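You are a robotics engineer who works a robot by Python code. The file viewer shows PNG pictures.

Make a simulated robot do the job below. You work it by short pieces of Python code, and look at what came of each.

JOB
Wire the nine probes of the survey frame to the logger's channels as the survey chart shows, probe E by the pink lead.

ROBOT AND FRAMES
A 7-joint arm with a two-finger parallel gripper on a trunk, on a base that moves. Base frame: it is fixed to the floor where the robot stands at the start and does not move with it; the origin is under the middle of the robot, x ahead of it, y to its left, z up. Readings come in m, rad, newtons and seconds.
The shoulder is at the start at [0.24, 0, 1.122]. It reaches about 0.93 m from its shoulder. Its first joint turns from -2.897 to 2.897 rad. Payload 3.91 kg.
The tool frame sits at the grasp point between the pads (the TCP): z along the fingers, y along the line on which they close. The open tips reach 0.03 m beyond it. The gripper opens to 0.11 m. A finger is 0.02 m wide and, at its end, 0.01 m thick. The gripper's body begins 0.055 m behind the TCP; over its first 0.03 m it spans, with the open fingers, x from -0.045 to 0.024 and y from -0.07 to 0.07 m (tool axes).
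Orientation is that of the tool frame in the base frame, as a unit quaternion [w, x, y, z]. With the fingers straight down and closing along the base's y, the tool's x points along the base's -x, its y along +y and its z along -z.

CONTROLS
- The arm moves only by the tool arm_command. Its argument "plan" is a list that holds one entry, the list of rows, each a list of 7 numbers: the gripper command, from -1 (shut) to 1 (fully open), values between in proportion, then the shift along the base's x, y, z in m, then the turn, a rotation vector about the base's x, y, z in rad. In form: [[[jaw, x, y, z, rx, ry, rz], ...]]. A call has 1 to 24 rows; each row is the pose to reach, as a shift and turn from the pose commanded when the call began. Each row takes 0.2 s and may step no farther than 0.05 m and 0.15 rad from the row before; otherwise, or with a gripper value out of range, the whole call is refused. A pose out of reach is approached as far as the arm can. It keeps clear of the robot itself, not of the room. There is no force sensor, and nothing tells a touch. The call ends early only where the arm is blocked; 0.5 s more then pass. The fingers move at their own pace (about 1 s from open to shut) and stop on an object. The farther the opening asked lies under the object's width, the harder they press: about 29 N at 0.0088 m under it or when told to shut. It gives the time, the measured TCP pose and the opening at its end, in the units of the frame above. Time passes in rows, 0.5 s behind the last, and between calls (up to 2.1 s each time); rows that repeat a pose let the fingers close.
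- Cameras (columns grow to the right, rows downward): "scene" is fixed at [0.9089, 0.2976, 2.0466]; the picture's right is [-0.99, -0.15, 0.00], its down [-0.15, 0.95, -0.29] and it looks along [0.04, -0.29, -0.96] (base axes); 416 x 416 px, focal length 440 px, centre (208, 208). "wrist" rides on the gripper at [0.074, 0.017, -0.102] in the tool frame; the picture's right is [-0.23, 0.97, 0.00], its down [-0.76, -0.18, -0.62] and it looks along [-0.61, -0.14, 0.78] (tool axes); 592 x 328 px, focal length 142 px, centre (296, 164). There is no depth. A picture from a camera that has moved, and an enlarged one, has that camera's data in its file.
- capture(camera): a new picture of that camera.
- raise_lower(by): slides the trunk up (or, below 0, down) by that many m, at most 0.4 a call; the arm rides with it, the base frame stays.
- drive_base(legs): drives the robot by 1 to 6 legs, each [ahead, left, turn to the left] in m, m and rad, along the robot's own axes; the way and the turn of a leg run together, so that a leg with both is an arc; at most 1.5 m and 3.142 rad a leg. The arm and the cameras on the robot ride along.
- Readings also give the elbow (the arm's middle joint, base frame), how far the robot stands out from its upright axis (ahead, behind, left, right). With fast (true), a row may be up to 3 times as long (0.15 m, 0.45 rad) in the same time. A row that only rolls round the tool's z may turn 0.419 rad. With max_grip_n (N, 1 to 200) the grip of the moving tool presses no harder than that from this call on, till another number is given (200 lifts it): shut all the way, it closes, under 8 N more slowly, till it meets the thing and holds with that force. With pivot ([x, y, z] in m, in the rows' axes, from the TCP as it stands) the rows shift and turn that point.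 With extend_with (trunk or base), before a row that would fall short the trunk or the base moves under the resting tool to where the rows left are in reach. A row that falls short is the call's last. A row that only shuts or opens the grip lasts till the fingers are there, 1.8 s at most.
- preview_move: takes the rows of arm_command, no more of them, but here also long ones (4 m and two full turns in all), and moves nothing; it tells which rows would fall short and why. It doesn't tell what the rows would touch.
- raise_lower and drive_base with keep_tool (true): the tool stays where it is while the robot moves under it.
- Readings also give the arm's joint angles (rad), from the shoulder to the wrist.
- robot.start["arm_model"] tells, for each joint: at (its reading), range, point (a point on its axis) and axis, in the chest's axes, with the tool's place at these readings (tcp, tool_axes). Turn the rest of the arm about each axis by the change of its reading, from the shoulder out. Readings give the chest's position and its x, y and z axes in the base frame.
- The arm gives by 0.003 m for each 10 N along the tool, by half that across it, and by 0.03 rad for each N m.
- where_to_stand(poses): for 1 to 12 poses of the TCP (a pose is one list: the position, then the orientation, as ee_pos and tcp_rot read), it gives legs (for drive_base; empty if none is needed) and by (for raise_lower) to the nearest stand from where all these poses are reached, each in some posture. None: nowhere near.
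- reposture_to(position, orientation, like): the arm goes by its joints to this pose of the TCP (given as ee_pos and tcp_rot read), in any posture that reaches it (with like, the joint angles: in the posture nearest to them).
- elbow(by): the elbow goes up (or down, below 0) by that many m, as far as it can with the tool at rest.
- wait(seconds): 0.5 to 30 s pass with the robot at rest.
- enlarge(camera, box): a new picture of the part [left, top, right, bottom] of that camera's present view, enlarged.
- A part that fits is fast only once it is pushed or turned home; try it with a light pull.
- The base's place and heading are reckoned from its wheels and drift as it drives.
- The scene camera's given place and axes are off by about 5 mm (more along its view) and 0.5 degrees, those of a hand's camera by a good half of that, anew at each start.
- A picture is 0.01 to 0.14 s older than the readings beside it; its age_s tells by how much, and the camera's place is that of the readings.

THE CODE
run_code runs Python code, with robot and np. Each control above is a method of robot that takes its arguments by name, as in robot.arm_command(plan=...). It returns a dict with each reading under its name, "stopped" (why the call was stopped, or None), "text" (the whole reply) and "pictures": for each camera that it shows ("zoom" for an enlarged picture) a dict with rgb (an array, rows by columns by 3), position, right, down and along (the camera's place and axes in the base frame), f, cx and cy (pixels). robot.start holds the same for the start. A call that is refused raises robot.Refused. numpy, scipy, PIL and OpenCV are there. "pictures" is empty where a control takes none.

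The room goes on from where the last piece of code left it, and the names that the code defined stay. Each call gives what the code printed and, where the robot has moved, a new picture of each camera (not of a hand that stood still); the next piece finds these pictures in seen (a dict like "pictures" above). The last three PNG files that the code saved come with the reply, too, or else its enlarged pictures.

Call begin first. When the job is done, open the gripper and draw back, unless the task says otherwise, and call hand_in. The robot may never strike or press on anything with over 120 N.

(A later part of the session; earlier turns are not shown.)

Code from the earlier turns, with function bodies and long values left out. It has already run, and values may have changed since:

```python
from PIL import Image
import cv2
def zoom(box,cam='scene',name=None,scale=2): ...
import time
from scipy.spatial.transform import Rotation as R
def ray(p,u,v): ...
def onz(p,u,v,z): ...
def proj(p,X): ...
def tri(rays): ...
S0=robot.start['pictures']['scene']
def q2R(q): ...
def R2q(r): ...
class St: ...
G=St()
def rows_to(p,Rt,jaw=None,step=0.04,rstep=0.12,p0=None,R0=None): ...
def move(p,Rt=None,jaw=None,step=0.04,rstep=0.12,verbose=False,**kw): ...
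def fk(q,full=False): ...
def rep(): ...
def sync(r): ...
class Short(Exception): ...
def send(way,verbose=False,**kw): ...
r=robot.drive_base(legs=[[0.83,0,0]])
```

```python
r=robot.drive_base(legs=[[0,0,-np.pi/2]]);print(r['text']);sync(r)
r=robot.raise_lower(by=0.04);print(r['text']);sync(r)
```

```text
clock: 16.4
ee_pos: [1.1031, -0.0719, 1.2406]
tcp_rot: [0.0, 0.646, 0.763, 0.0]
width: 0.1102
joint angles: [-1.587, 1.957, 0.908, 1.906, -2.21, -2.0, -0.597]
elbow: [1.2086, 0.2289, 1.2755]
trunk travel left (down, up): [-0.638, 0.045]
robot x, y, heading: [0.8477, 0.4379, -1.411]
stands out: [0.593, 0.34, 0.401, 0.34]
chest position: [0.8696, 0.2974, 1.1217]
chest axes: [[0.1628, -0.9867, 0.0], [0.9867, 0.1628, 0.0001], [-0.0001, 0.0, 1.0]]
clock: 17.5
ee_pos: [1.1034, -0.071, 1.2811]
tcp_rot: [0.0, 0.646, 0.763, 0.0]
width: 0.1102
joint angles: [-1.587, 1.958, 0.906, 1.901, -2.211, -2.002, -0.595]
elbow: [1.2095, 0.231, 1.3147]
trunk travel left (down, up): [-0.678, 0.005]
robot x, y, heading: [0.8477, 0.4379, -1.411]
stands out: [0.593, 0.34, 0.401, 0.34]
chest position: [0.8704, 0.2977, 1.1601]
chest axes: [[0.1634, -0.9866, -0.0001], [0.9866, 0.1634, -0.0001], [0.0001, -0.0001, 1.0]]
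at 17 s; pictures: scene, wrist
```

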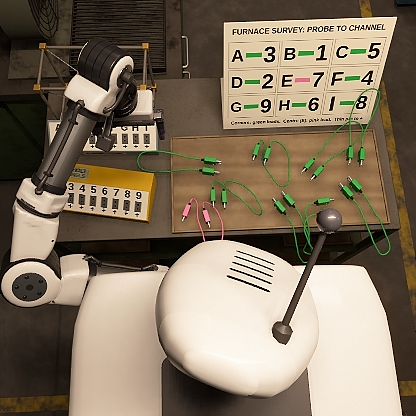

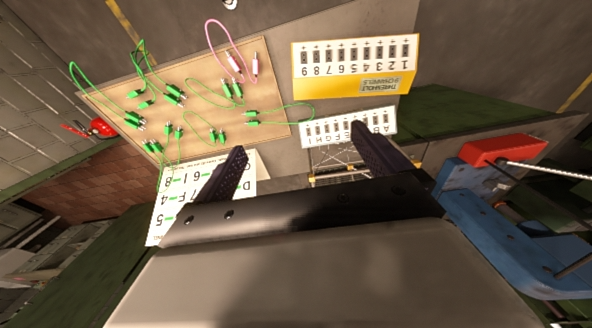

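```python
SZ={'wrist':(592,328,142.0),'scene':(416,416,439.8)}
def hires(cam,box,k=6):
    W,H,f0=SZ[cam]; l,t,rr,b=[int(round(x)) for x in box]
    l=max(l,0);t=max(t,0);rr=min(rr,W);b=min(b,H)
    tw,th=W/k,H/k
    out=np.zeros(((b-t)*k,(rr-l)*k,3),np.uint8); meta=None
    nx=int(np.ceil((rr-l)/(tw-2)));ny=int(np.ceil((b-t)/(th-2)))
    for iy in range(ny):
        for ix in range(nx):
            x0=min(max(l-1+ix*(tw-2),0),W-tw); y0=min(max(t-1+iy*(th-2),0),H-th)
            x0=np.floor(x0*k)/k;y0=np.floor(y0*k)/k
            p=robot.enlarge(camera=cam,box=[float(x0),float(y0),float(x0+tw),float(y0+th)])['pictures']['zoom']
            if meta is None:
                meta={a:p[a] for a in('position','right','down','along')}; meta.update(f=f0*k,cx=(W/2-l)*k,cy=(H/2-t)*k)
            s=meta['f']/p['f']
            M=np.array([[s,0,meta['cx']-s*p['cx']+0.5*s-0.5],[0,s,meta['cy']-s*p['cy']+0.5*s-0.5]])
            if DEBUG: print(p['f'],p['cx'],p['cy'],M.ravel())
            wv=cv2.warpAffine(p['rgb'],M,out.shape[1::-1],flags=cv2.INTER_LINEAR,borderMode=cv2.BORDER_REPLICATE)
            m=np.ones(p['rgb'].shape[:2],np.uint8)
            if x0>0: m[:,:2]=0
            if y0>0: m[:2]=0
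            m=cv2.warpAffine(m,M,out.shape[1::-1],flags=cv2.INTER_NEAREST)>0
            out[m]=wv[m]
    meta['rgb']=out; meta['cam']=cam
    meta['cmd']=(G.p.copy(),G.R); meta['rd']={k_:v for k_,v in G.last.items() if k_ not in('pictures','text')}
    return meta
def save(p,name,s=1):
    im=Image.fromarray(p['rgb'] if isinstance(p,dict) else p)
    if s!=1: im=im.resize((int(im.width*s),int(im.height*s)),Image.LANCZOS)
    im.save(name)
DEBUG=True
t0=time.time();V1=hires('wrist',[280,20,430,200],6);print(time.time()-t0)
DEBUG=False
save(V1,'a.png')
```

```text
851.4 102.0 869.5 [ 1.0007  0.     -6.0715  0.      1.0007 -6.1124]
851.4 -477.5 869.5 [  1.0007   0.     573.8369   0.       1.0007  -6.1124]
851.4 102.0 554.7 [  1.0007   0.      -6.0715   0.       1.0007 308.9094]
851.4 -477.5 554.7 [  1.0007   0.     573.8369   0.       1.0007 308.9094]
851.4 102.0 238.1 [  1.0007   0.      -6.0715   0.       1.0007 625.7326]
851.4 -477.5 238.1 [  1.0007   0.     573.8369   0.       1.0007 625.7326]
851.4 102.0 -78.0 [  1.0007   0.      -6.0715   0.       1.0007 942.0553]
851.4 -477.5 -78.0 [  1.0007   0.     573.8369   0.       1.0007 942.0553]
4.741380214691162
at 17 s; pictures: a.png
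```

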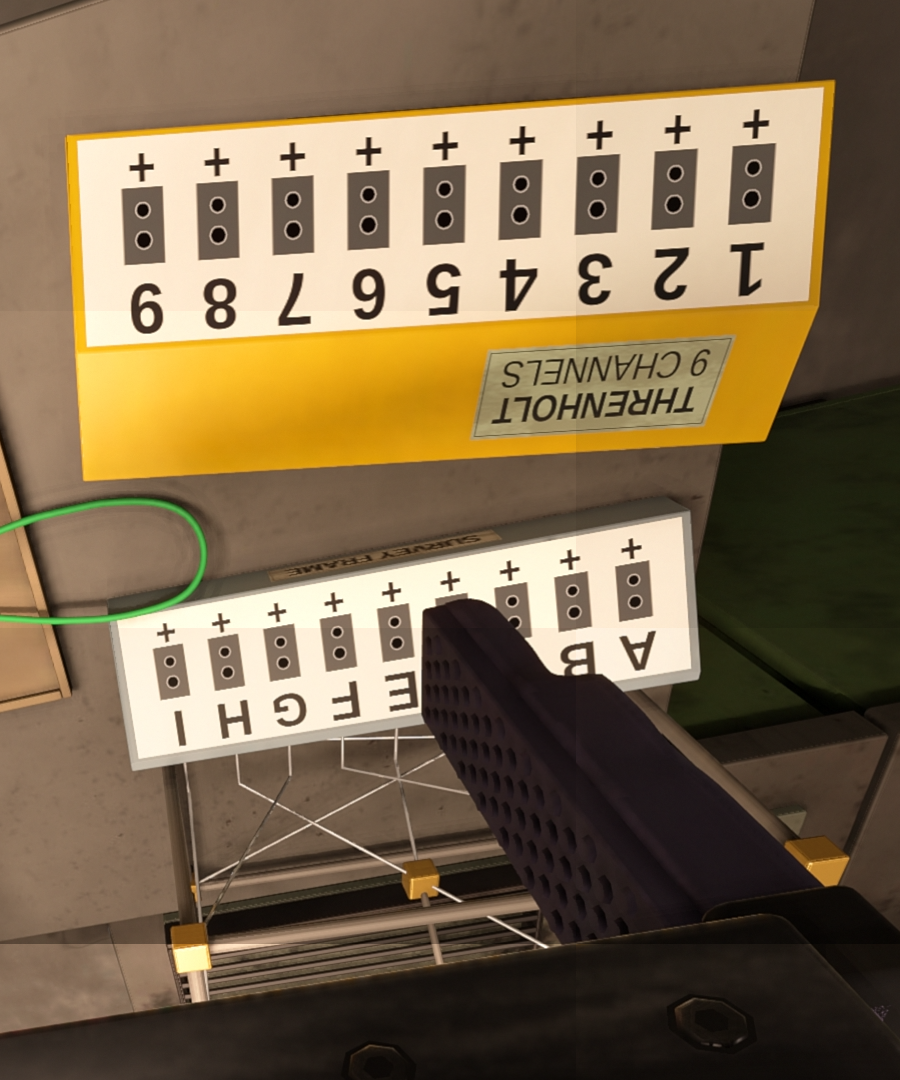

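```python
SZ['wrist']=(592,328,141.9)
def sray(box,x,y,n=832): return ray(S0,box[0]+x/n*(box[2]-box[0]),box[1]+y/n*(box[3]-box[1]))
O=np.array([0.446,-0.067,0]);ang=np.radians(10.8);sh=np.array([np.cos(ang),np.sin(ang),0]);th=np.array([np.sin(ang),-np.cos(ang),0]);zh=np.array([0,0,1.])
def b2w(s,t,z): return O+s*sh+t*th+z*zh
def w2b(X): X=np.asarray(X)-O; return np.stack([X@sh,X@th,X[...,2]],-1)
bA=[45,105,115,175];bI=[95,105,165,175];b1=[40,160,110,230];b9=[90,160,160,230];full=[0,0,416,416]
pts={'A-':(sray(bA,170,376),(635,602)),'A+':(sray(bA,173,425),(633,580)),'I-':(sray(bI,613,377),(173,681)),'I+':(sray(bI,615,425),(170,661)),
'1-':(sray(b1,100,395),(751,199)),'1+':(sray(b1,99,443),(753,168)),'9-':(sray(b9,570,534),(144,240)),'9+':(sray(b9,567,582),(143,210)),
'log white top9':(sray(b9,698,378),(87,347)),'log white bot9':(sray(b9,670,713),(78,140)),'log back9':(sray(b9,760,160),(84,480)),
'fr white topI':(sray(bI,719,208),(141,755)),'fr white botI':(sray(bI,727,541),(117,620)),'fr top backI':(sray(bI,740,182),(132,770)),
'cube front I':(sray(full,430,263,1248),(191,945)),'cube front A':(sray(full,111,262,1248),(818,858)),'cube centre':(sray(full,303,263,1248),(421,878))}
for k,(a,b) in pts.items():
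    X,e=tri([a,ray(V1,*b)]);print(k,w2b(X),round(e[0],4))
print('base',w2b([0.8477,0.4379,0]),'tcp',w2b(G.p))
```

```text
A- [0.9443 0.3347 0.8552] 0.006
A+ [0.9484 0.3276 0.8406] 0.0052
I- [0.655  0.2099 1.0759] 0.0005
I+ [0.6554 0.2035 1.069 ] 0.0015
1- [0.9462 0.1331 0.9022] 0.0013
1+ [0.9463 0.1221 0.8999] 0.0015
9- [0.6841 0.0728 0.9706] 0.0069
9+ [0.6859 0.064  0.963 ] 0.0067
log white top9 [0.6535 0.097  1.004 ] 0.0065
log white bot9 [0.6659 0.0372 0.9506] 0.006
log back9 [0.6398 0.1373 1.0265] 0.0053
fr white topI [0.6344 0.2534 1.0588] 0.0024
fr white botI [0.6365 0.1969 1.0282] 0.003
fr top backI [0.6294 0.2567 1.0639] 0.0023
cube front I [0.6474 0.2959 1.1436] 0.0081
cube front A [0.925  0.3602 1.0797] 0.0079
cube centre [0.7673 0.3686 1.0443] 0.0106
base [ 0.4892 -0.4207  0.    ] tcp [0.645  0.1271 1.2811]
at 17 s; pictures: none, as the robot has not moved
```

```python
def toolR(z,x):
    z=np.array(z,float);z/=np.linalg.norm(z);x=np.array(x,float);x=x-z*(x@z);x/=np.linalg.norm(x)
    return R.from_matrix(np.array([x,np.cross(z,x),z]).T)
Rdown=toolR(-zh,-th)
move(b2w(0.88,0.10,1.22),Rdown,verbose=True)
V2=hires('wrist',[170,10,400,200],4);save(V2,'a.png')
move(b2w(0.62,0.14,1.19),Rdown,verbose=True)
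V3=hires('wrist',[270,10,500,200],4);save(V3,'b.png')
```

```text
err mm [ 0.2 -1.2  1.2] mrad [ 2.  6. -2.] w 0.1102 q [-1.841, 1.911, 1.203, 1.59, -1.946, -1.913, 0.098]
err mm [-0.7 -0.8  1.9] mrad [0. 0. 1.] w 0.1102 q [-1.602, 1.932, 1.084, 2.101, -2.14, -1.772, -0.675]
at 21 s; pictures: scene, wrist, a.png, b.png
```

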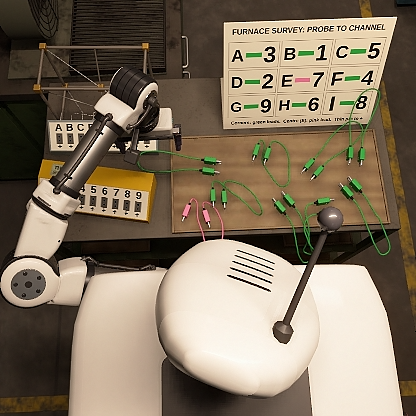

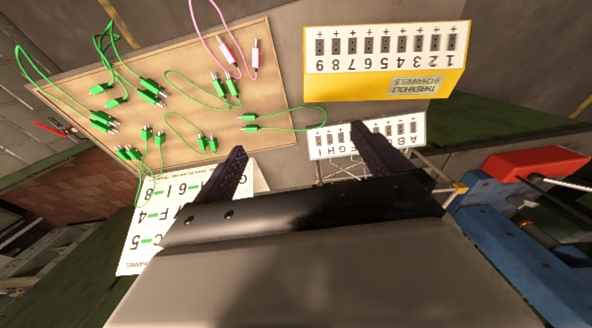

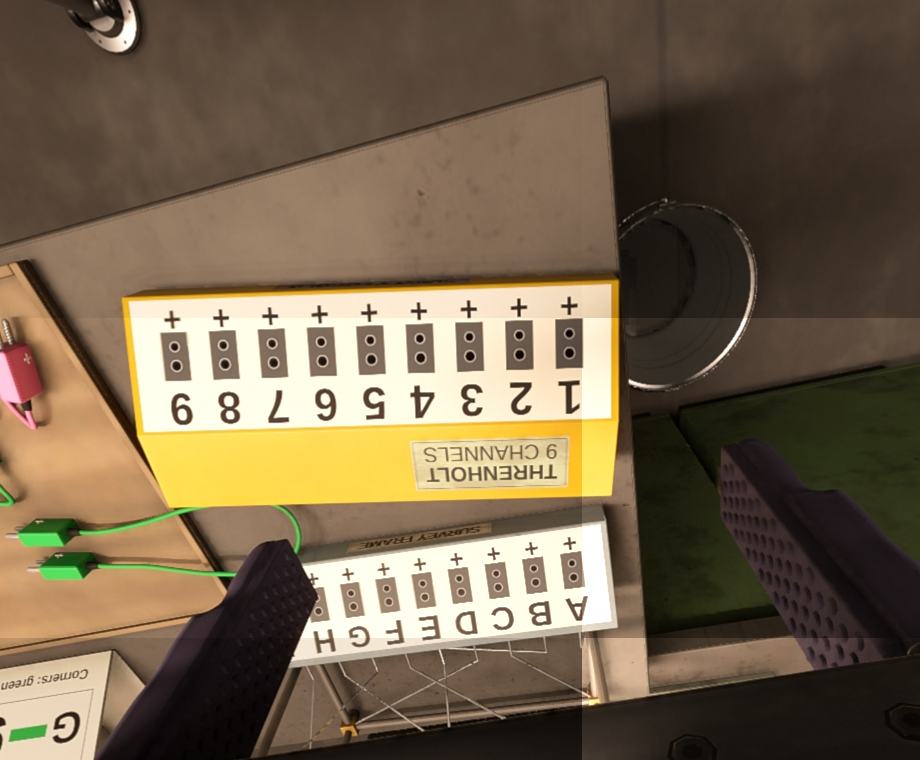

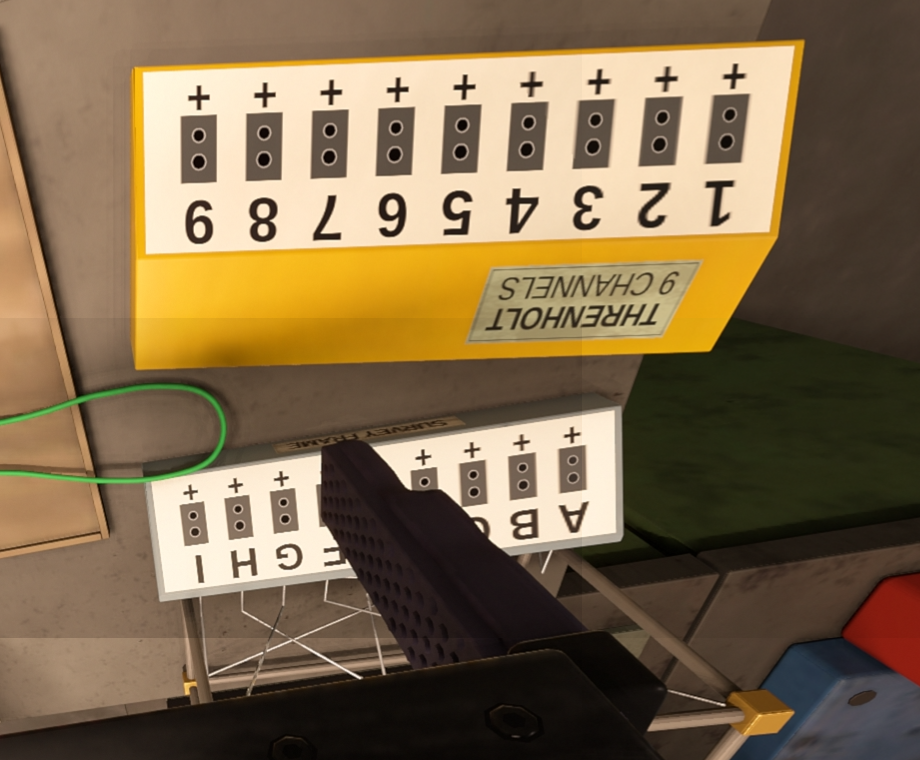

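```python
P={'A-':[(V1,635,602),(V2,573,577),(V3,572,477)],'A+':[(V1,633,580),(V2,572,562),(V3,572,460)],
'G-':[(V1,283,663),(V2,354,607),(V3,286,519)],'I-':[(V1,173,681),(V3,194,531),(S0,95+613/832*70,105+377/832*70)],
'1-':[(V1,751,199),(V2,569,352),(V3,725,142)],'1+':[(V1,753,168),(V2,569,333),(V3,729,114)],'9-':[(V1,144,240),(V2,176,365),(V3,199,161)],'9+':[(V1,143,210),(V2,175,346),(V3,199,135)],
'log white top9':[(V1,87,347),(V2,145,432),(V3,146,254)],'log white bot9':[(V1,78,140),(V2,128,300),(V3,143,72)],'log back9':[(V1,84,480),(V2,168,508),(V3,136,369)],
'log back1':[(V1,766,441),(V2,611,494),(V3,711,351)],
'fr white topA':[(V1,691,669),(V2,611,622),(V3,616,534)],'fr white botA':[(V1,683,513),(V2,601,519),(V3,614,407)],'fr top backA':[(V1,699,680),(V2,617,627),(V3,622,541)],
'cube front A':[(V1,818,858),(V3,762,712),(S0,111/3,262/3)],'cube front I':[(V1,191,945),(S0,430/3,263/3)],
'bench corner':[(V2,606,78),(S0,112/3,725/3)]}
RP={}
for k,l in P.items():
    X,e=tri([ray(*a) for a in l]);RP[k]=X;print(k,w2b(X),np.round(e,4))
for a,b in [('log white top9','log white bot9'),('fr white topA','fr white botA'),('1-','1+'),('1-','9-'),('A-','G-')]:
    d=RP[a]-RP[b];print(a,b,np.linalg.norm(d),np.degrees(np.arcsin(d[2]/np.linalg.norm(d))))
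```

```text
A- [0.8908 0.2862 0.9569] [0.0004 0.0003 0.0004]
A+ [0.892  0.2772 0.9504] [0.0007 0.0003 0.0006]
G- [0.7123 0.2751 0.9575] [0.0013 0.0004 0.001 ]
I- [0.6536 0.2203 1.0502] [0.0029 0.0069 0.0049]
1- [0.9137 0.1236 0.9569] [0.0005 0.0002 0.0005]
1+ [0.9156 0.1142 0.9516] [0.0006 0.0002 0.0004]
9- [0.6791 0.0764 0.958 ] [0.0009 0.0003 0.0009]
9+ [0.681  0.0672 0.9516] [0.0009 0.0002 0.0009]
log white top9 [0.648  0.1046 0.9759] [0.001  0.0001 0.0009]
log white bot9 [0.6609 0.0394 0.9387] [0.0006 0.0004 0.0008]
log back9 [0.6336 0.1535 0.9792] [0.0009 0.0001 0.0008]
log back1 [0.9261 0.2124 0.9772] [0.0005 0.0006 0.0006]
fr white topA [0.9134 0.3214 0.9768] [0.0009 0.0005 0.0005]
fr white botA [0.9199 0.2546 0.9346] [0.0004 0.0009 0.0007]
fr top backA [0.9175 0.3272 0.978 ] [0.0008 0.0003 0.0006]
cube front A [0.916  0.3517 1.0945] [0.0066 0.0057 0.0105]
cube front I [0.6474 0.2959 1.1436] [0.0081 0.0081]
bench corner [0.9618 0.0018 0.9043] [0.0057 0.0057]
log white top9 log white bot9 0.07620367342746301 29.257192795406834
fr white topA fr white botA 0.07925039314827868 32.10513828767596
1- 1+ 0.010952240380922056 28.80795345482064
1- 9- 0.2393576339951115 -0.261578751772491
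A- G- 0.17880242436303634 -0.18812523472621998
at 21 s; pictures: none, as the robot has not moved
```

```python
def preview(way):
    rows=[[float(j)]+[float(x) for x in (p-G.p)]+[float(x) for x in (Rr*G.R.inv()).as_rotvec()] for j,p,Rr in way]
    return robot.preview_move(plan=[rows])['text']
ca=np.array(S0['along'])
pt=b2w(0.48,0.10,1.22)
vd=pt+0.08*sh-S0['position'];vd/=np.linalg.norm(vd)
zt=-sh-vd*(-sh@vd); xt=np.cross(vd,zt); xt*=np.sign(xt@(-th))
Rs=toolR(zt,xt)
w=rows_to(pt,Rs);print(len(w),preview(w))
```

```text
14 every row is in reach
at 21 s; pictures: scene, wrist
```

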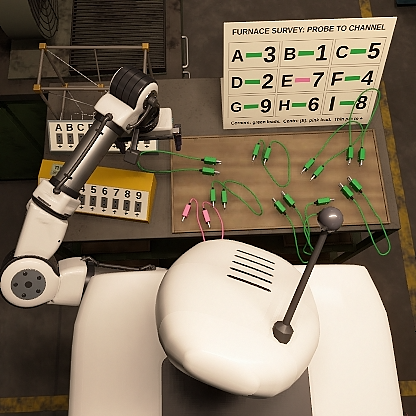

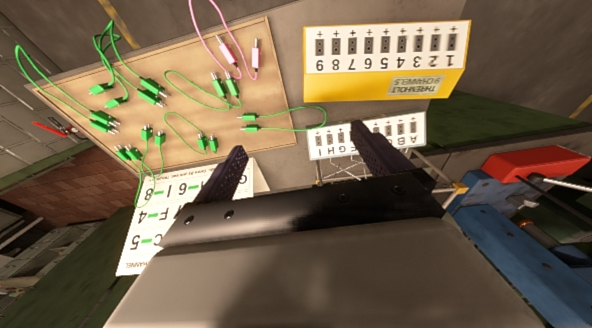

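```python
r=move(pt,Rs,jaw=-1,verbose=True)
print(r['elbow'],w2b(r['elbow']))
c=proj(S0,pt);print(c)
H1=hires('scene',[c[0]-170,c[1]-60,c[0]+30,c[1]+70],5)
def gridimg(H,p,Rt,xs,zs,y=0):
    im=H['rgb'].copy()
    for x in xs:
        for z in zs:
            q=proj(H,p+Rt.apply([x,y,z]))
            cv2.circle(im,(int(q[0]),int(q[1])),2 if (abs(x)>1e-6 and abs(z)>1e-6) else 3,(255,0,0) if round(x*100)%5 or round(z*100)%5 else (0,255,255),-1)
    return im
save(gridimg(H1,G.p,G.R,np.arange(-0.08,0.121,0.01),np.arange(-0.28,0.041,0.01)),'a.png');save(H1,'b.png')
```

```text
err mm [ 0.5 -2.4 -0.8] mrad [-2.  2.  0.] w 0.0 q [-1.58, 0.988, 1.021, 2.332, -2.562, -1.199, -0.442]
[1.1976, 0.2243, 0.9799] [ 0.7929 -0.1453  0.9799]
[222.5061 151.0691]
at 24 s; pictures: scene, wrist, a.png, b.png
```

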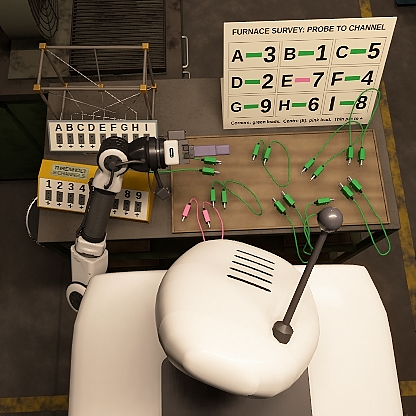

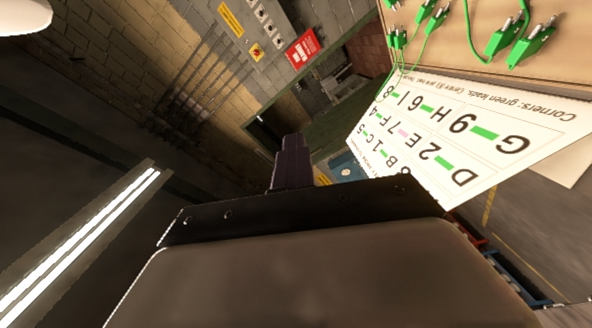

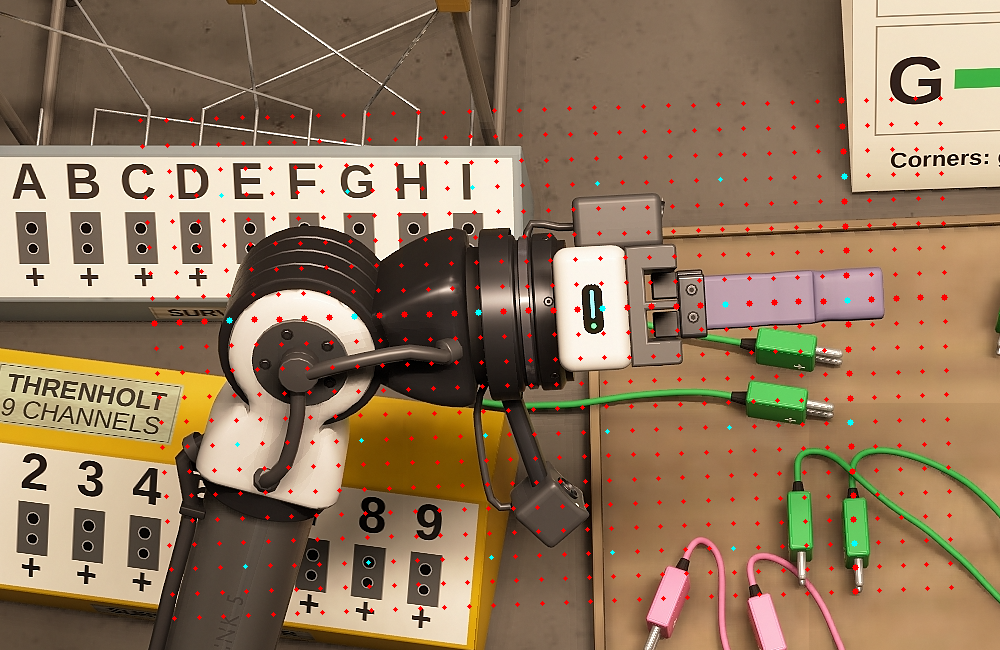

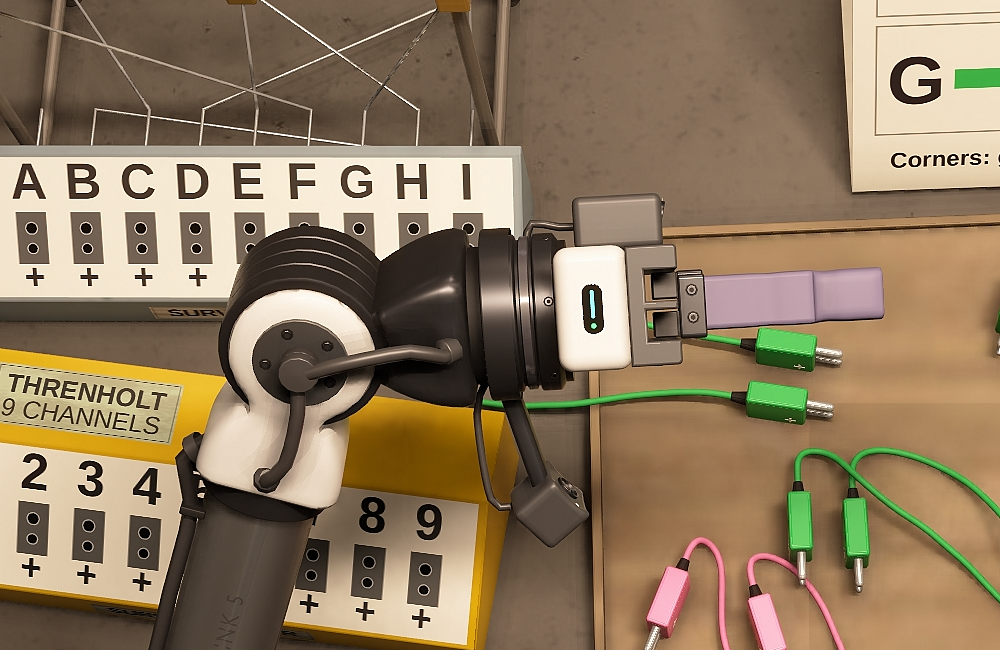

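```python
def st(r=None):
    r=G.last if r is None else r
    print('tcp b',w2b(r['ee_pos']),'elbow b',w2b(r['elbow']),'q',r['joint angles'],'w',r['width'],'chest z',r['chest position'][2])
r=move(b2w(0.62,0.12,1.19),Rdown,verbose=True);st()
r=move(b2w(0.78,0.17,1.10),Rdown,verbose=True);st()
V4=hires('wrist',[170,0,440,190],4);save(V4,'a.png')
```

```text
err mm [-0.1  0.6  1.9] mrad [1. 2. 1.] w 0.0 q [-1.651, 1.906, 1.038, 2.154, -2.157, -1.792, -0.689]
tcp b [0.62   0.1194 1.1919] elbow b [ 0.8176 -0.1668  1.2977] q [-1.651, 1.906, 1.038, 2.154, -2.157, -1.792, -0.689] w 0.0 chest z 1.1637
err mm [ 1.3 -0.4  1.7] mrad [1. 2. 1.] w 0.0 q [-1.702, 1.782, 1.349, 1.876, -1.845, -1.714, -0.244]
tcp b [0.7812 0.1706 1.1017] elbow b [ 0.833  -0.1857  1.2459] q [-1.702, 1.782, 1.349, 1.876, -1.845, -1.714, -0.244] w 0.0 chest z 1.1626
at 29 s; pictures: scene, wrist, a.png
```

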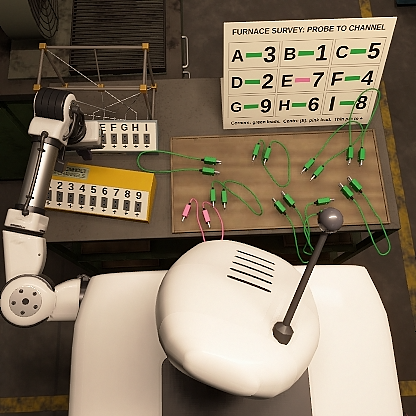

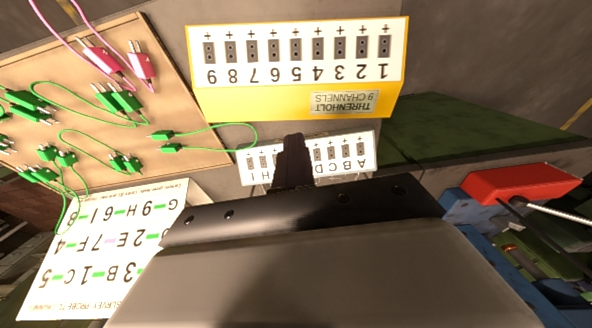

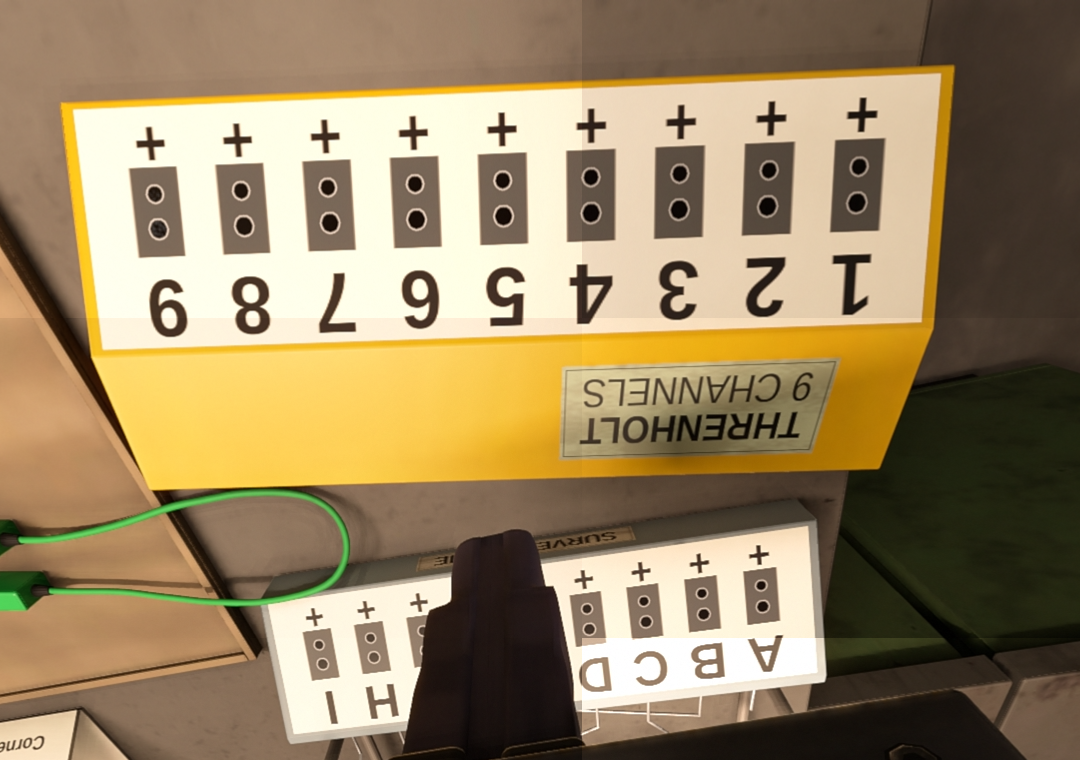

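```python
def panelR(yaw,tilt):
    # columns: e (along row, 1->9 / A->I), u (up the slope), n (outward normal)
    e=-np.array([np.cos(yaw),np.sin(yaw),0]); back=np.array([np.sin(yaw),-np.cos(yaw),0])
    u=back*np.cos(tilt)+zh*np.sin(tilt); return np.array([e,u,np.cross(e,u)]).T
d=RP['1-']-RP['9-'];yl=np.arctan2(d[1],d[0]); d=RP['A-']-RP['G-'];yf=np.arctan2(d[1],d[0])
PAN={'L':[(RP['1-']+RP['1+']+RP['9-']+RP['9+'])/4,panelR(yl,np.radians(30))]}
Rf=panelR(yf,np.radians(30));PAN['F']=[(RP['A-']+RP['A+'])/2+Rf[:,0]*0.12,Rf]
def rectify(V,c,ex,ey,wx,wy,res):
    xs=(np.arange(int(round(wx/res)))+0.5)*res-wx/2; ys=(np.arange(int(round(wy/res)))+0.5)*res-wy/2
    X=c+xs[None,:,None]*ex-ys[:,None,None]*ey
    uv=proj(V,X).astype(np.float32)-0.5
    return cv2.remap(V['rgb'],uv[...,0],uv[...,1],cv2.INTER_CUBIC,borderMode=cv2.BORDER_CONSTANT)
ims=[rectify(V,PAN[k][0],PAN[k][1][:,0],PAN[k][1][:,1],0.32,0.1,0.00025) for V,k in [(V4,'L'),(V3,'L'),(V1,'F')]]
save(np.vstack(ims),'a.png');print(np.degrees([yl,yf]),PAN)
```

```text
[-0.5795  7.2308] {'L': [array([ 1.2471, -0.0112,  0.9545]), array([[-0.9999, -0.0088,  0.0051],
       [ 0.0101, -0.866 ,  0.5   ],
       [-0.    ,  0.5   ,  0.866 ]])], 'F': [array([ 1.2554, -0.1918,  0.9536]), array([[-0.992 ,  0.109 , -0.0629],
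       [-0.1259, -0.8591,  0.496 ],
       [-0.    ,  0.5   ,  0.866 ]])]}
at 29 s; pictures: a.png
```

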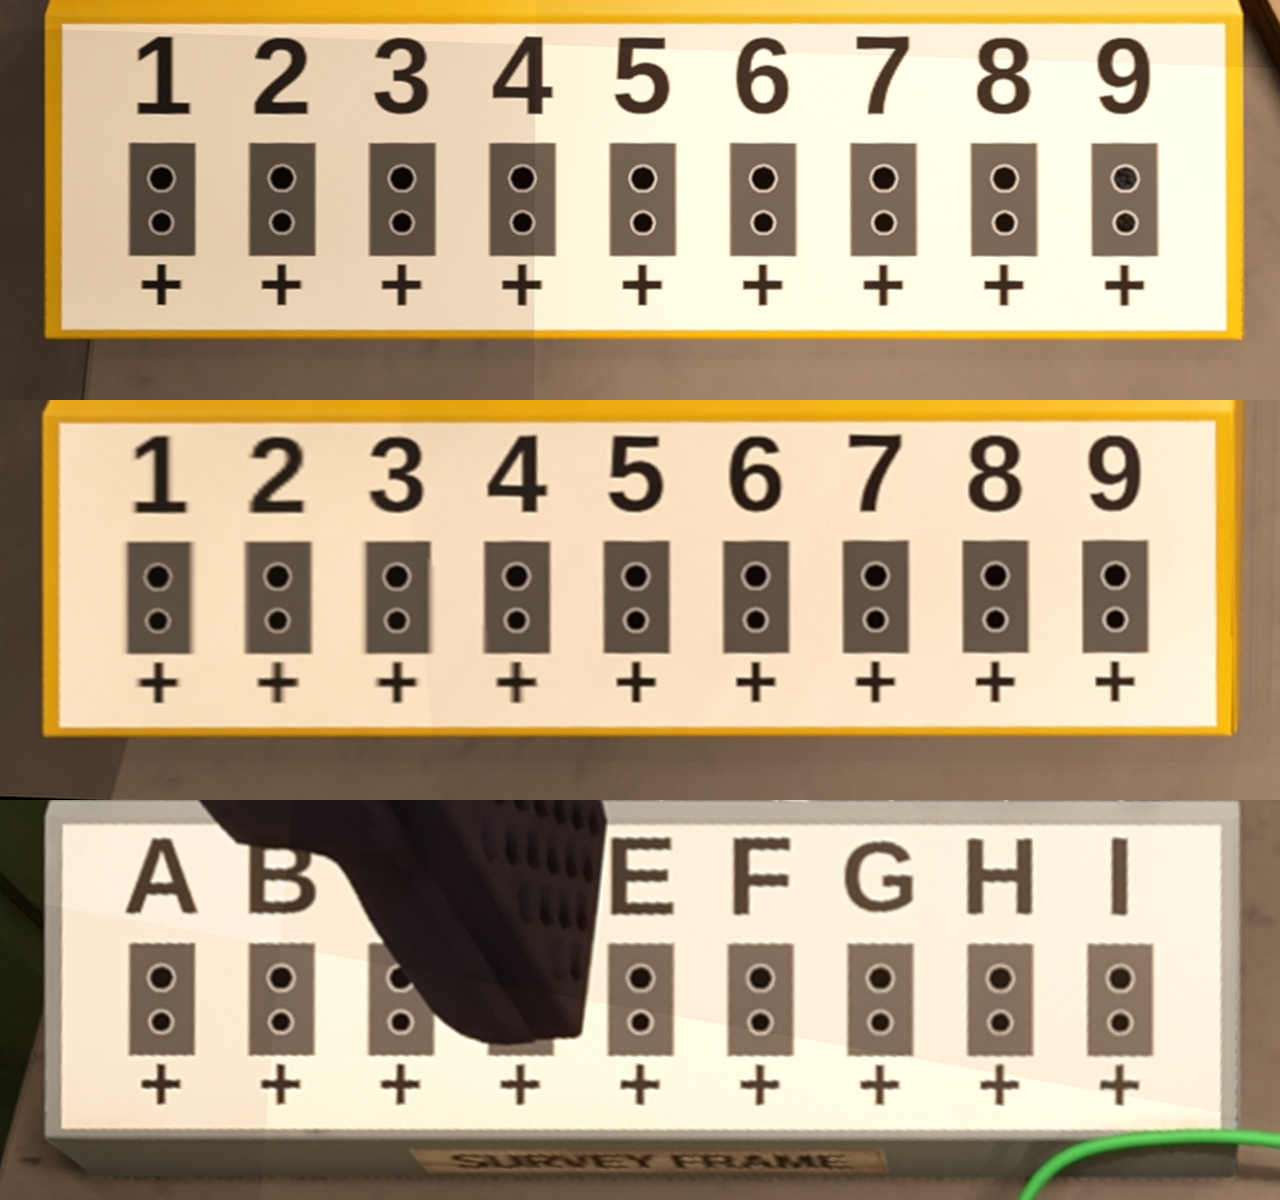

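```python
def pan_pts(k):
    c,Rp=PAN[k]; return np.array([c+Rp@[x,y,0] for x in(-0.15,0.15) for y in(-0.035,0.047)])
def autoview(pts,k=5,m=3,cam='wrist',maxv=215):
    w=robot.capture(camera=cam)['pictures'][cam]
    uv=proj(w,pts); box=[uv[:,0].min()-m,uv[:,1].min()-m,uv[:,0].max()+m,uv[:,1].max()+m]
    if cam=='wrist': box[3]=min(box[3],maxv)
    return hires(cam,box,k)
def tiltR(yaw,pitch,roll=0):
    # yaw: turn about vertical from facing the bench; pitch>0 points the fingers ahead (away from camera side)
    Rz=R.from_rotvec(zh*np.radians(yaw)); return Rz*R.from_rotvec(sh*np.radians(-pitch))*R.from_rotvec(th*np.radians(roll))*Rdown
print(w2b(O+tiltR(0,20).apply([0,0,1])))
VS=[V1,V2,V3,V4]
allp=np.vstack([pan_pts('L'),pan_pts('F')])
move(G.p,jaw=1)
for (s,t,z,yaw,pit,rol) in [(0.78,0.20,1.07,0,10,0),(0.70,0.16,1.08,35,15,0),(0.86,0.18,1.08,-35,15,0),(0.80,0.09,1.05,-10,25,0),(0.76,0.12,1.12,0,0,20)]:
    w=rows_to(b2w(s,t,z),tiltR(yaw,pit,rol));print(preview(w))
    r=send(w,verbose=True);robot.wait(seconds=0.5);st()
    VS.append(autoview(allp,4))
save(VS[4],'a.png');save(VS[6],'b.png');save(VS[7],'c.png')
```

```text
[ 0.      0.342  -0.9397]
every row is in reach
err mm [ 1.9 -2.1  1.1] mrad [2. 1. 5.] w 0.1098 q [-1.716, 1.695, 1.372, 1.927, -1.714, -1.545, -0.262]
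tcp b [0.7815 0.2024 1.0711] elbow b [ 0.841  -0.185   1.2178] q [-1.716, 1.695, 1.372, 1.927, -1.714, -1.545, -0.262] w 0.1098 chest z 1.1629
every row is in reach
err mm [ 1.8 -0.7  1.4] mrad [-4.  1. -1.] w 0.1098 q [-1.775, 1.803, 1.326, 2.271, -1.663, -1.496, -1.169]
tcp b [0.7017 0.161  1.0814] elbow b [ 0.8299 -0.2054  1.2555] q [-1.775, 1.803, 1.326, 2.271, -1.663, -1.496, -1.169] w 0.1098 chest z 1.1634
every row is in reach
err mm [1.  0.5 1.8] mrad [-0.  1.  3.] w 0.1098 q [-1.773, 1.576, 1.295, 1.702, -1.772, -1.632, 0.621]
tcp b [0.8611 0.1797 1.0818] elbow b [ 0.8435 -0.211   1.1814] q [-1.773, 1.576, 1.295, 1.702, -1.772, -1.632, 0.621] w 0.1098 chest z 1.1686
every row is in reach
err mm [-0.2 -0.5  0.1] mrad [ 2. -8. -2.] w 0.1098 q [-2.047, 1.154, 1.122, 2.217, -1.51, -1.731, 0.096]
tcp b [0.7997 0.0905 1.0501] elbow b [ 0.7971 -0.295   1.0367] q [-2.047, 1.154, 1.122, 2.217, -1.51, -1.731, 0.096] w 0.1098 chest z 1.1702
every row is in reach
err mm [-1.  -1.2 -0.2] mrad [ 3.  2. -2.] w 0.1098 q [-1.791, 1.85, 1.285, 2.194, -1.649, -1.789, -0.435]
tcp b [0.7588 0.121  1.1198] elbow b [ 0.8234 -0.212   1.281 ] q [-1.791, 1.85, 1.285, 2.194, -1.649, -1.789, -0.435] w 0.1098 chest z 1.1686
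at 42 s; pictures: scene, wrist, a.png, b.png, c.png
```

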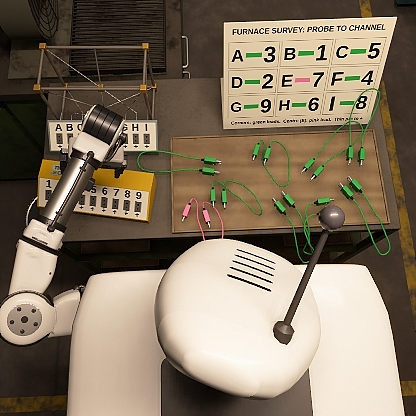

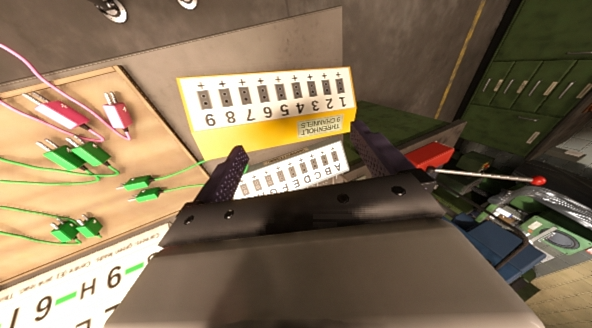

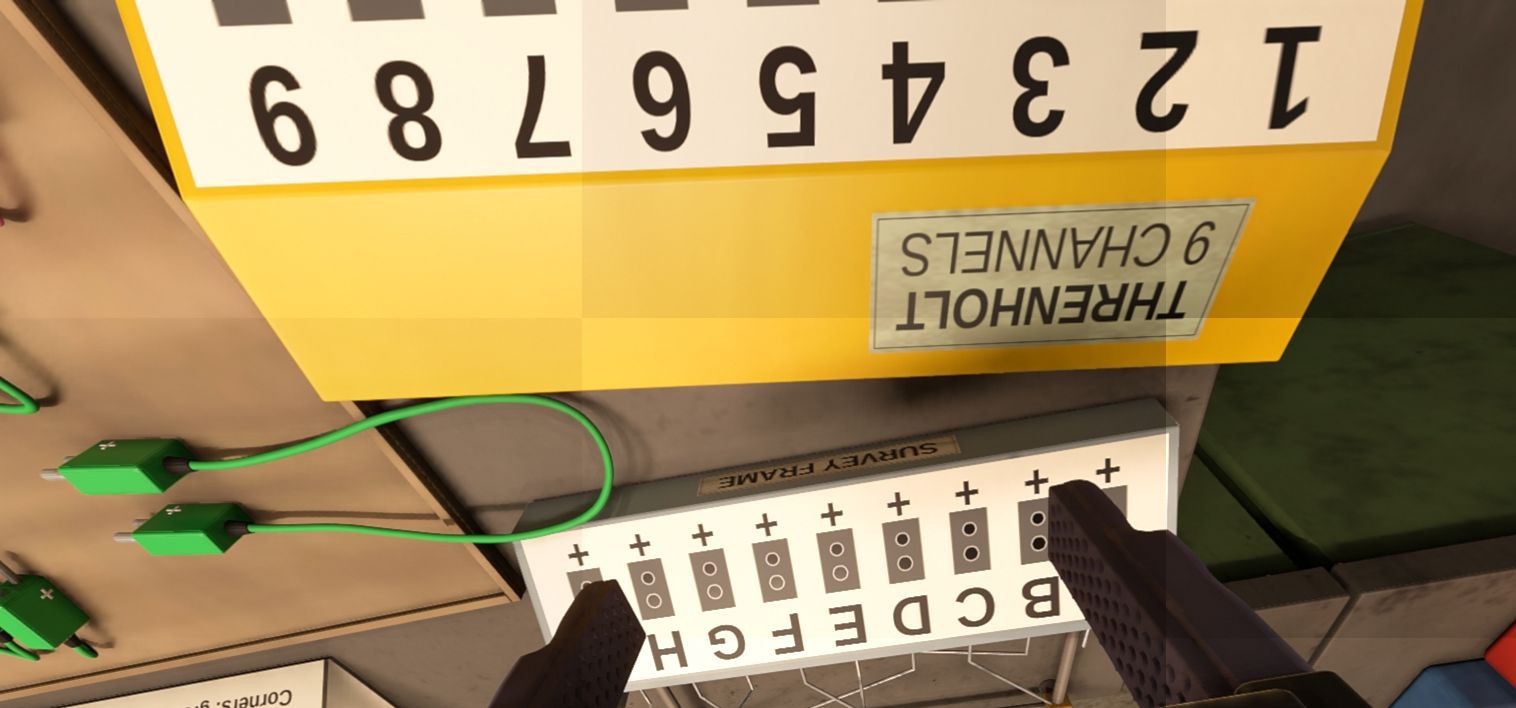

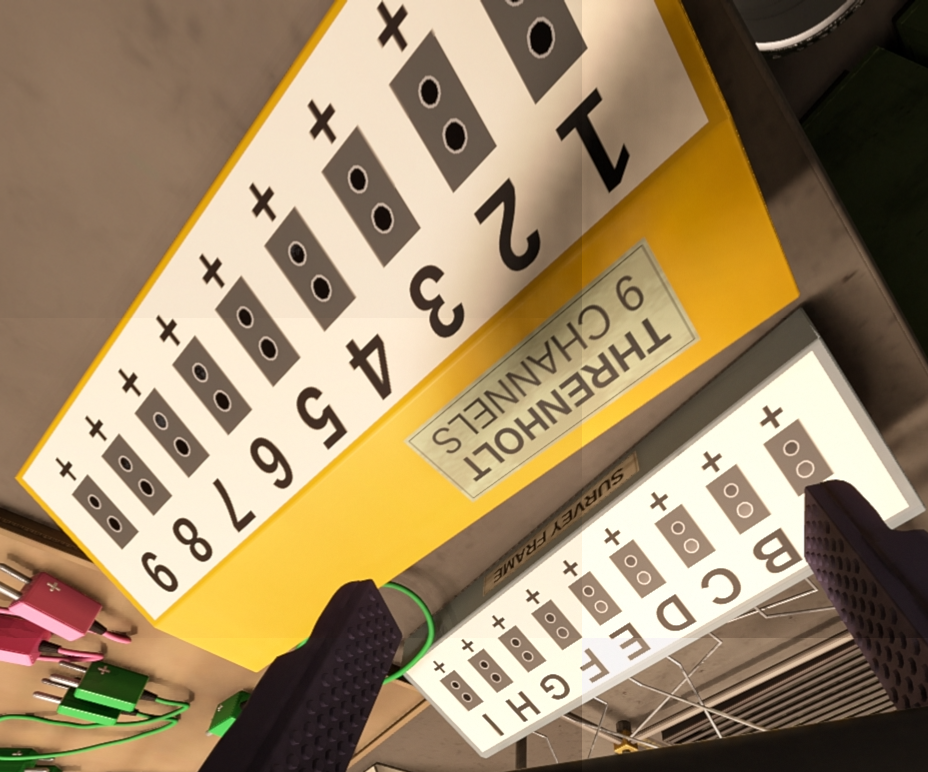

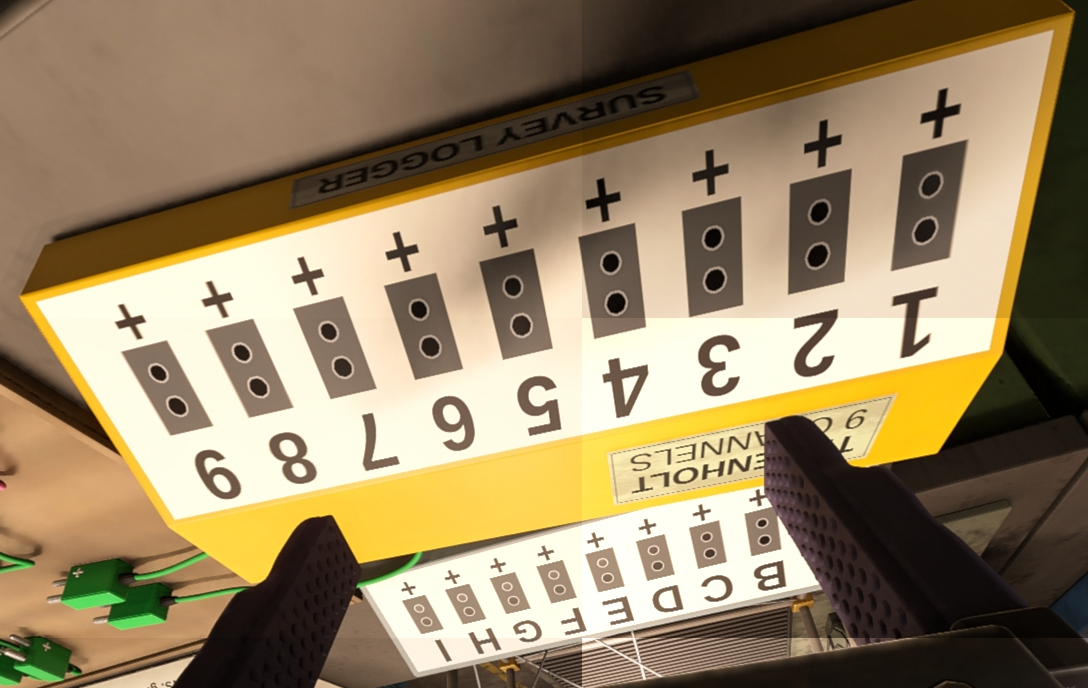

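```python
for (s,t,z,yaw,pit,rol) in [(0.80,0.14,1.12,80,5,0),(0.78,0.10,1.11,130,-5,0),(0.78,0.14,1.12,0,0,0),(0.76,0.15,1.11,-80,5,0),(0.78,0.12,1.11,-130,-5,0),(0.78,0.14,1.12,-40,0,0),(0.78,0.23,1.08,0,0,0)]:
    w=rows_to(b2w(s,t,z),tiltR(yaw,pit,rol));pv=preview(w);print(pv)
    if 'every row' not in pv: continue
    r=send(w,verbose=True);G.last=robot.wait(seconds=0.5);st()
    if yaw in(-40,) or (yaw==0 and t<0.2): continue
    w_=robot.capture(camera='wrist')['pictures']['wrist']
    VS.append(autoview(allp,3))
save(VS[-5],'a.png');save(VS[-3],'b.png');save(VS[-1],'c.png')
```

```text
every row is in reach
err mm [ 0.9 -0.3  0. ] mrad [ 1. -1.  0.] w 0.1098 q [-1.806, 1.833, 1.328, 1.948, -1.817, -1.696, -1.602]
tcp b [0.801  0.1404 1.1201] elbow b [ 0.8284 -0.2149  1.2682] q [-1.806, 1.831, 1.328, 1.948, -1.815, -1.696, -1.604] w 0.1098 chest z 1.1682
every row is in reach
err mm [-0.3 -0.5  1.3] mrad [-2.  3.  1.] w 0.1098 q [-1.962, 1.836, 1.33, 2.046, -1.977, -1.588, -2.429]
tcp b [0.7796 0.1005 1.1114] elbow b [ 0.8151 -0.271   1.2769] q [-1.96, 1.836, 1.33, 2.046, -1.977, -1.588, -2.428] w 0.1098 chest z 1.1696
every row is in reach
err mm [ 0.4 -0.4  0.7] mrad [-1. -2. -4.] w 0.1098 q [-1.787, 1.799, 1.307, 1.946, -1.881, -1.724, -0.236]
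tcp b [0.7803 0.1404 1.1208] elbow b [ 0.83   -0.2103  1.2604] q [-1.787, 1.799, 1.307, 1.948, -1.881, -1.724, -0.237] w 0.1098 chest z 1.1693
every row is in reach
err mm [-0.6  0.1  0. ] mrad [ 2. -2. -5.] w 0.1098 q [-1.754, 1.733, 1.295, 1.951, -1.904, -1.726, 1.121]
tcp b [0.7596 0.1499 1.1104] elbow b [ 0.8368 -0.2007  1.2408] q [-1.754, 1.733, 1.293, 1.95, -1.906, -1.726, 1.117] w 0.1098 chest z 1.1695
every row is in reach
err mm [-1.1  0.6  1.6] mrad [-8.  2. -2.] w 0.1098 q [-1.857, 1.709, 1.248, 2.068, -1.772, -1.742, 1.998]
tcp b [0.7791 0.1192 1.1117] elbow b [ 0.8342 -0.237   1.2298] q [-1.857, 1.709, 1.248, 2.068, -1.772, -1.744, 1.997] w 0.1098 chest z 1.1694
every row is in reach
err mm [-0.2 -1.  -0.1] mrad [ 1. -2.  2.] w 0.1098 q [-1.808, 1.89, 1.363, 1.946, -1.944, -1.641, 0.489]
tcp b [0.7795 0.1413 1.12  ] elbow b [ 0.8197 -0.2178  1.2897] q [-1.808, 1.89, 1.363, 1.944, -1.943, -1.641, 0.49] w 0.1098 chest z 1.1692
every row is in reach
err mm [0.  1.  0.2] mrad [5. 3. 1.] w 0.1098 q [-1.552, 1.873, 1.524, 1.733, -1.878, -1.573, -0.216]
tcp b [0.7801 0.2286 1.0803] elbow b [ 0.8227 -0.1268  1.2776] q [-1.553, 1.871, 1.522, 1.737, -1.876, -1.571, -0.215] w 0.1098 chest z 1.169
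at 65 s; pictures: scene, wrist, a.png, b.png, c.png
```

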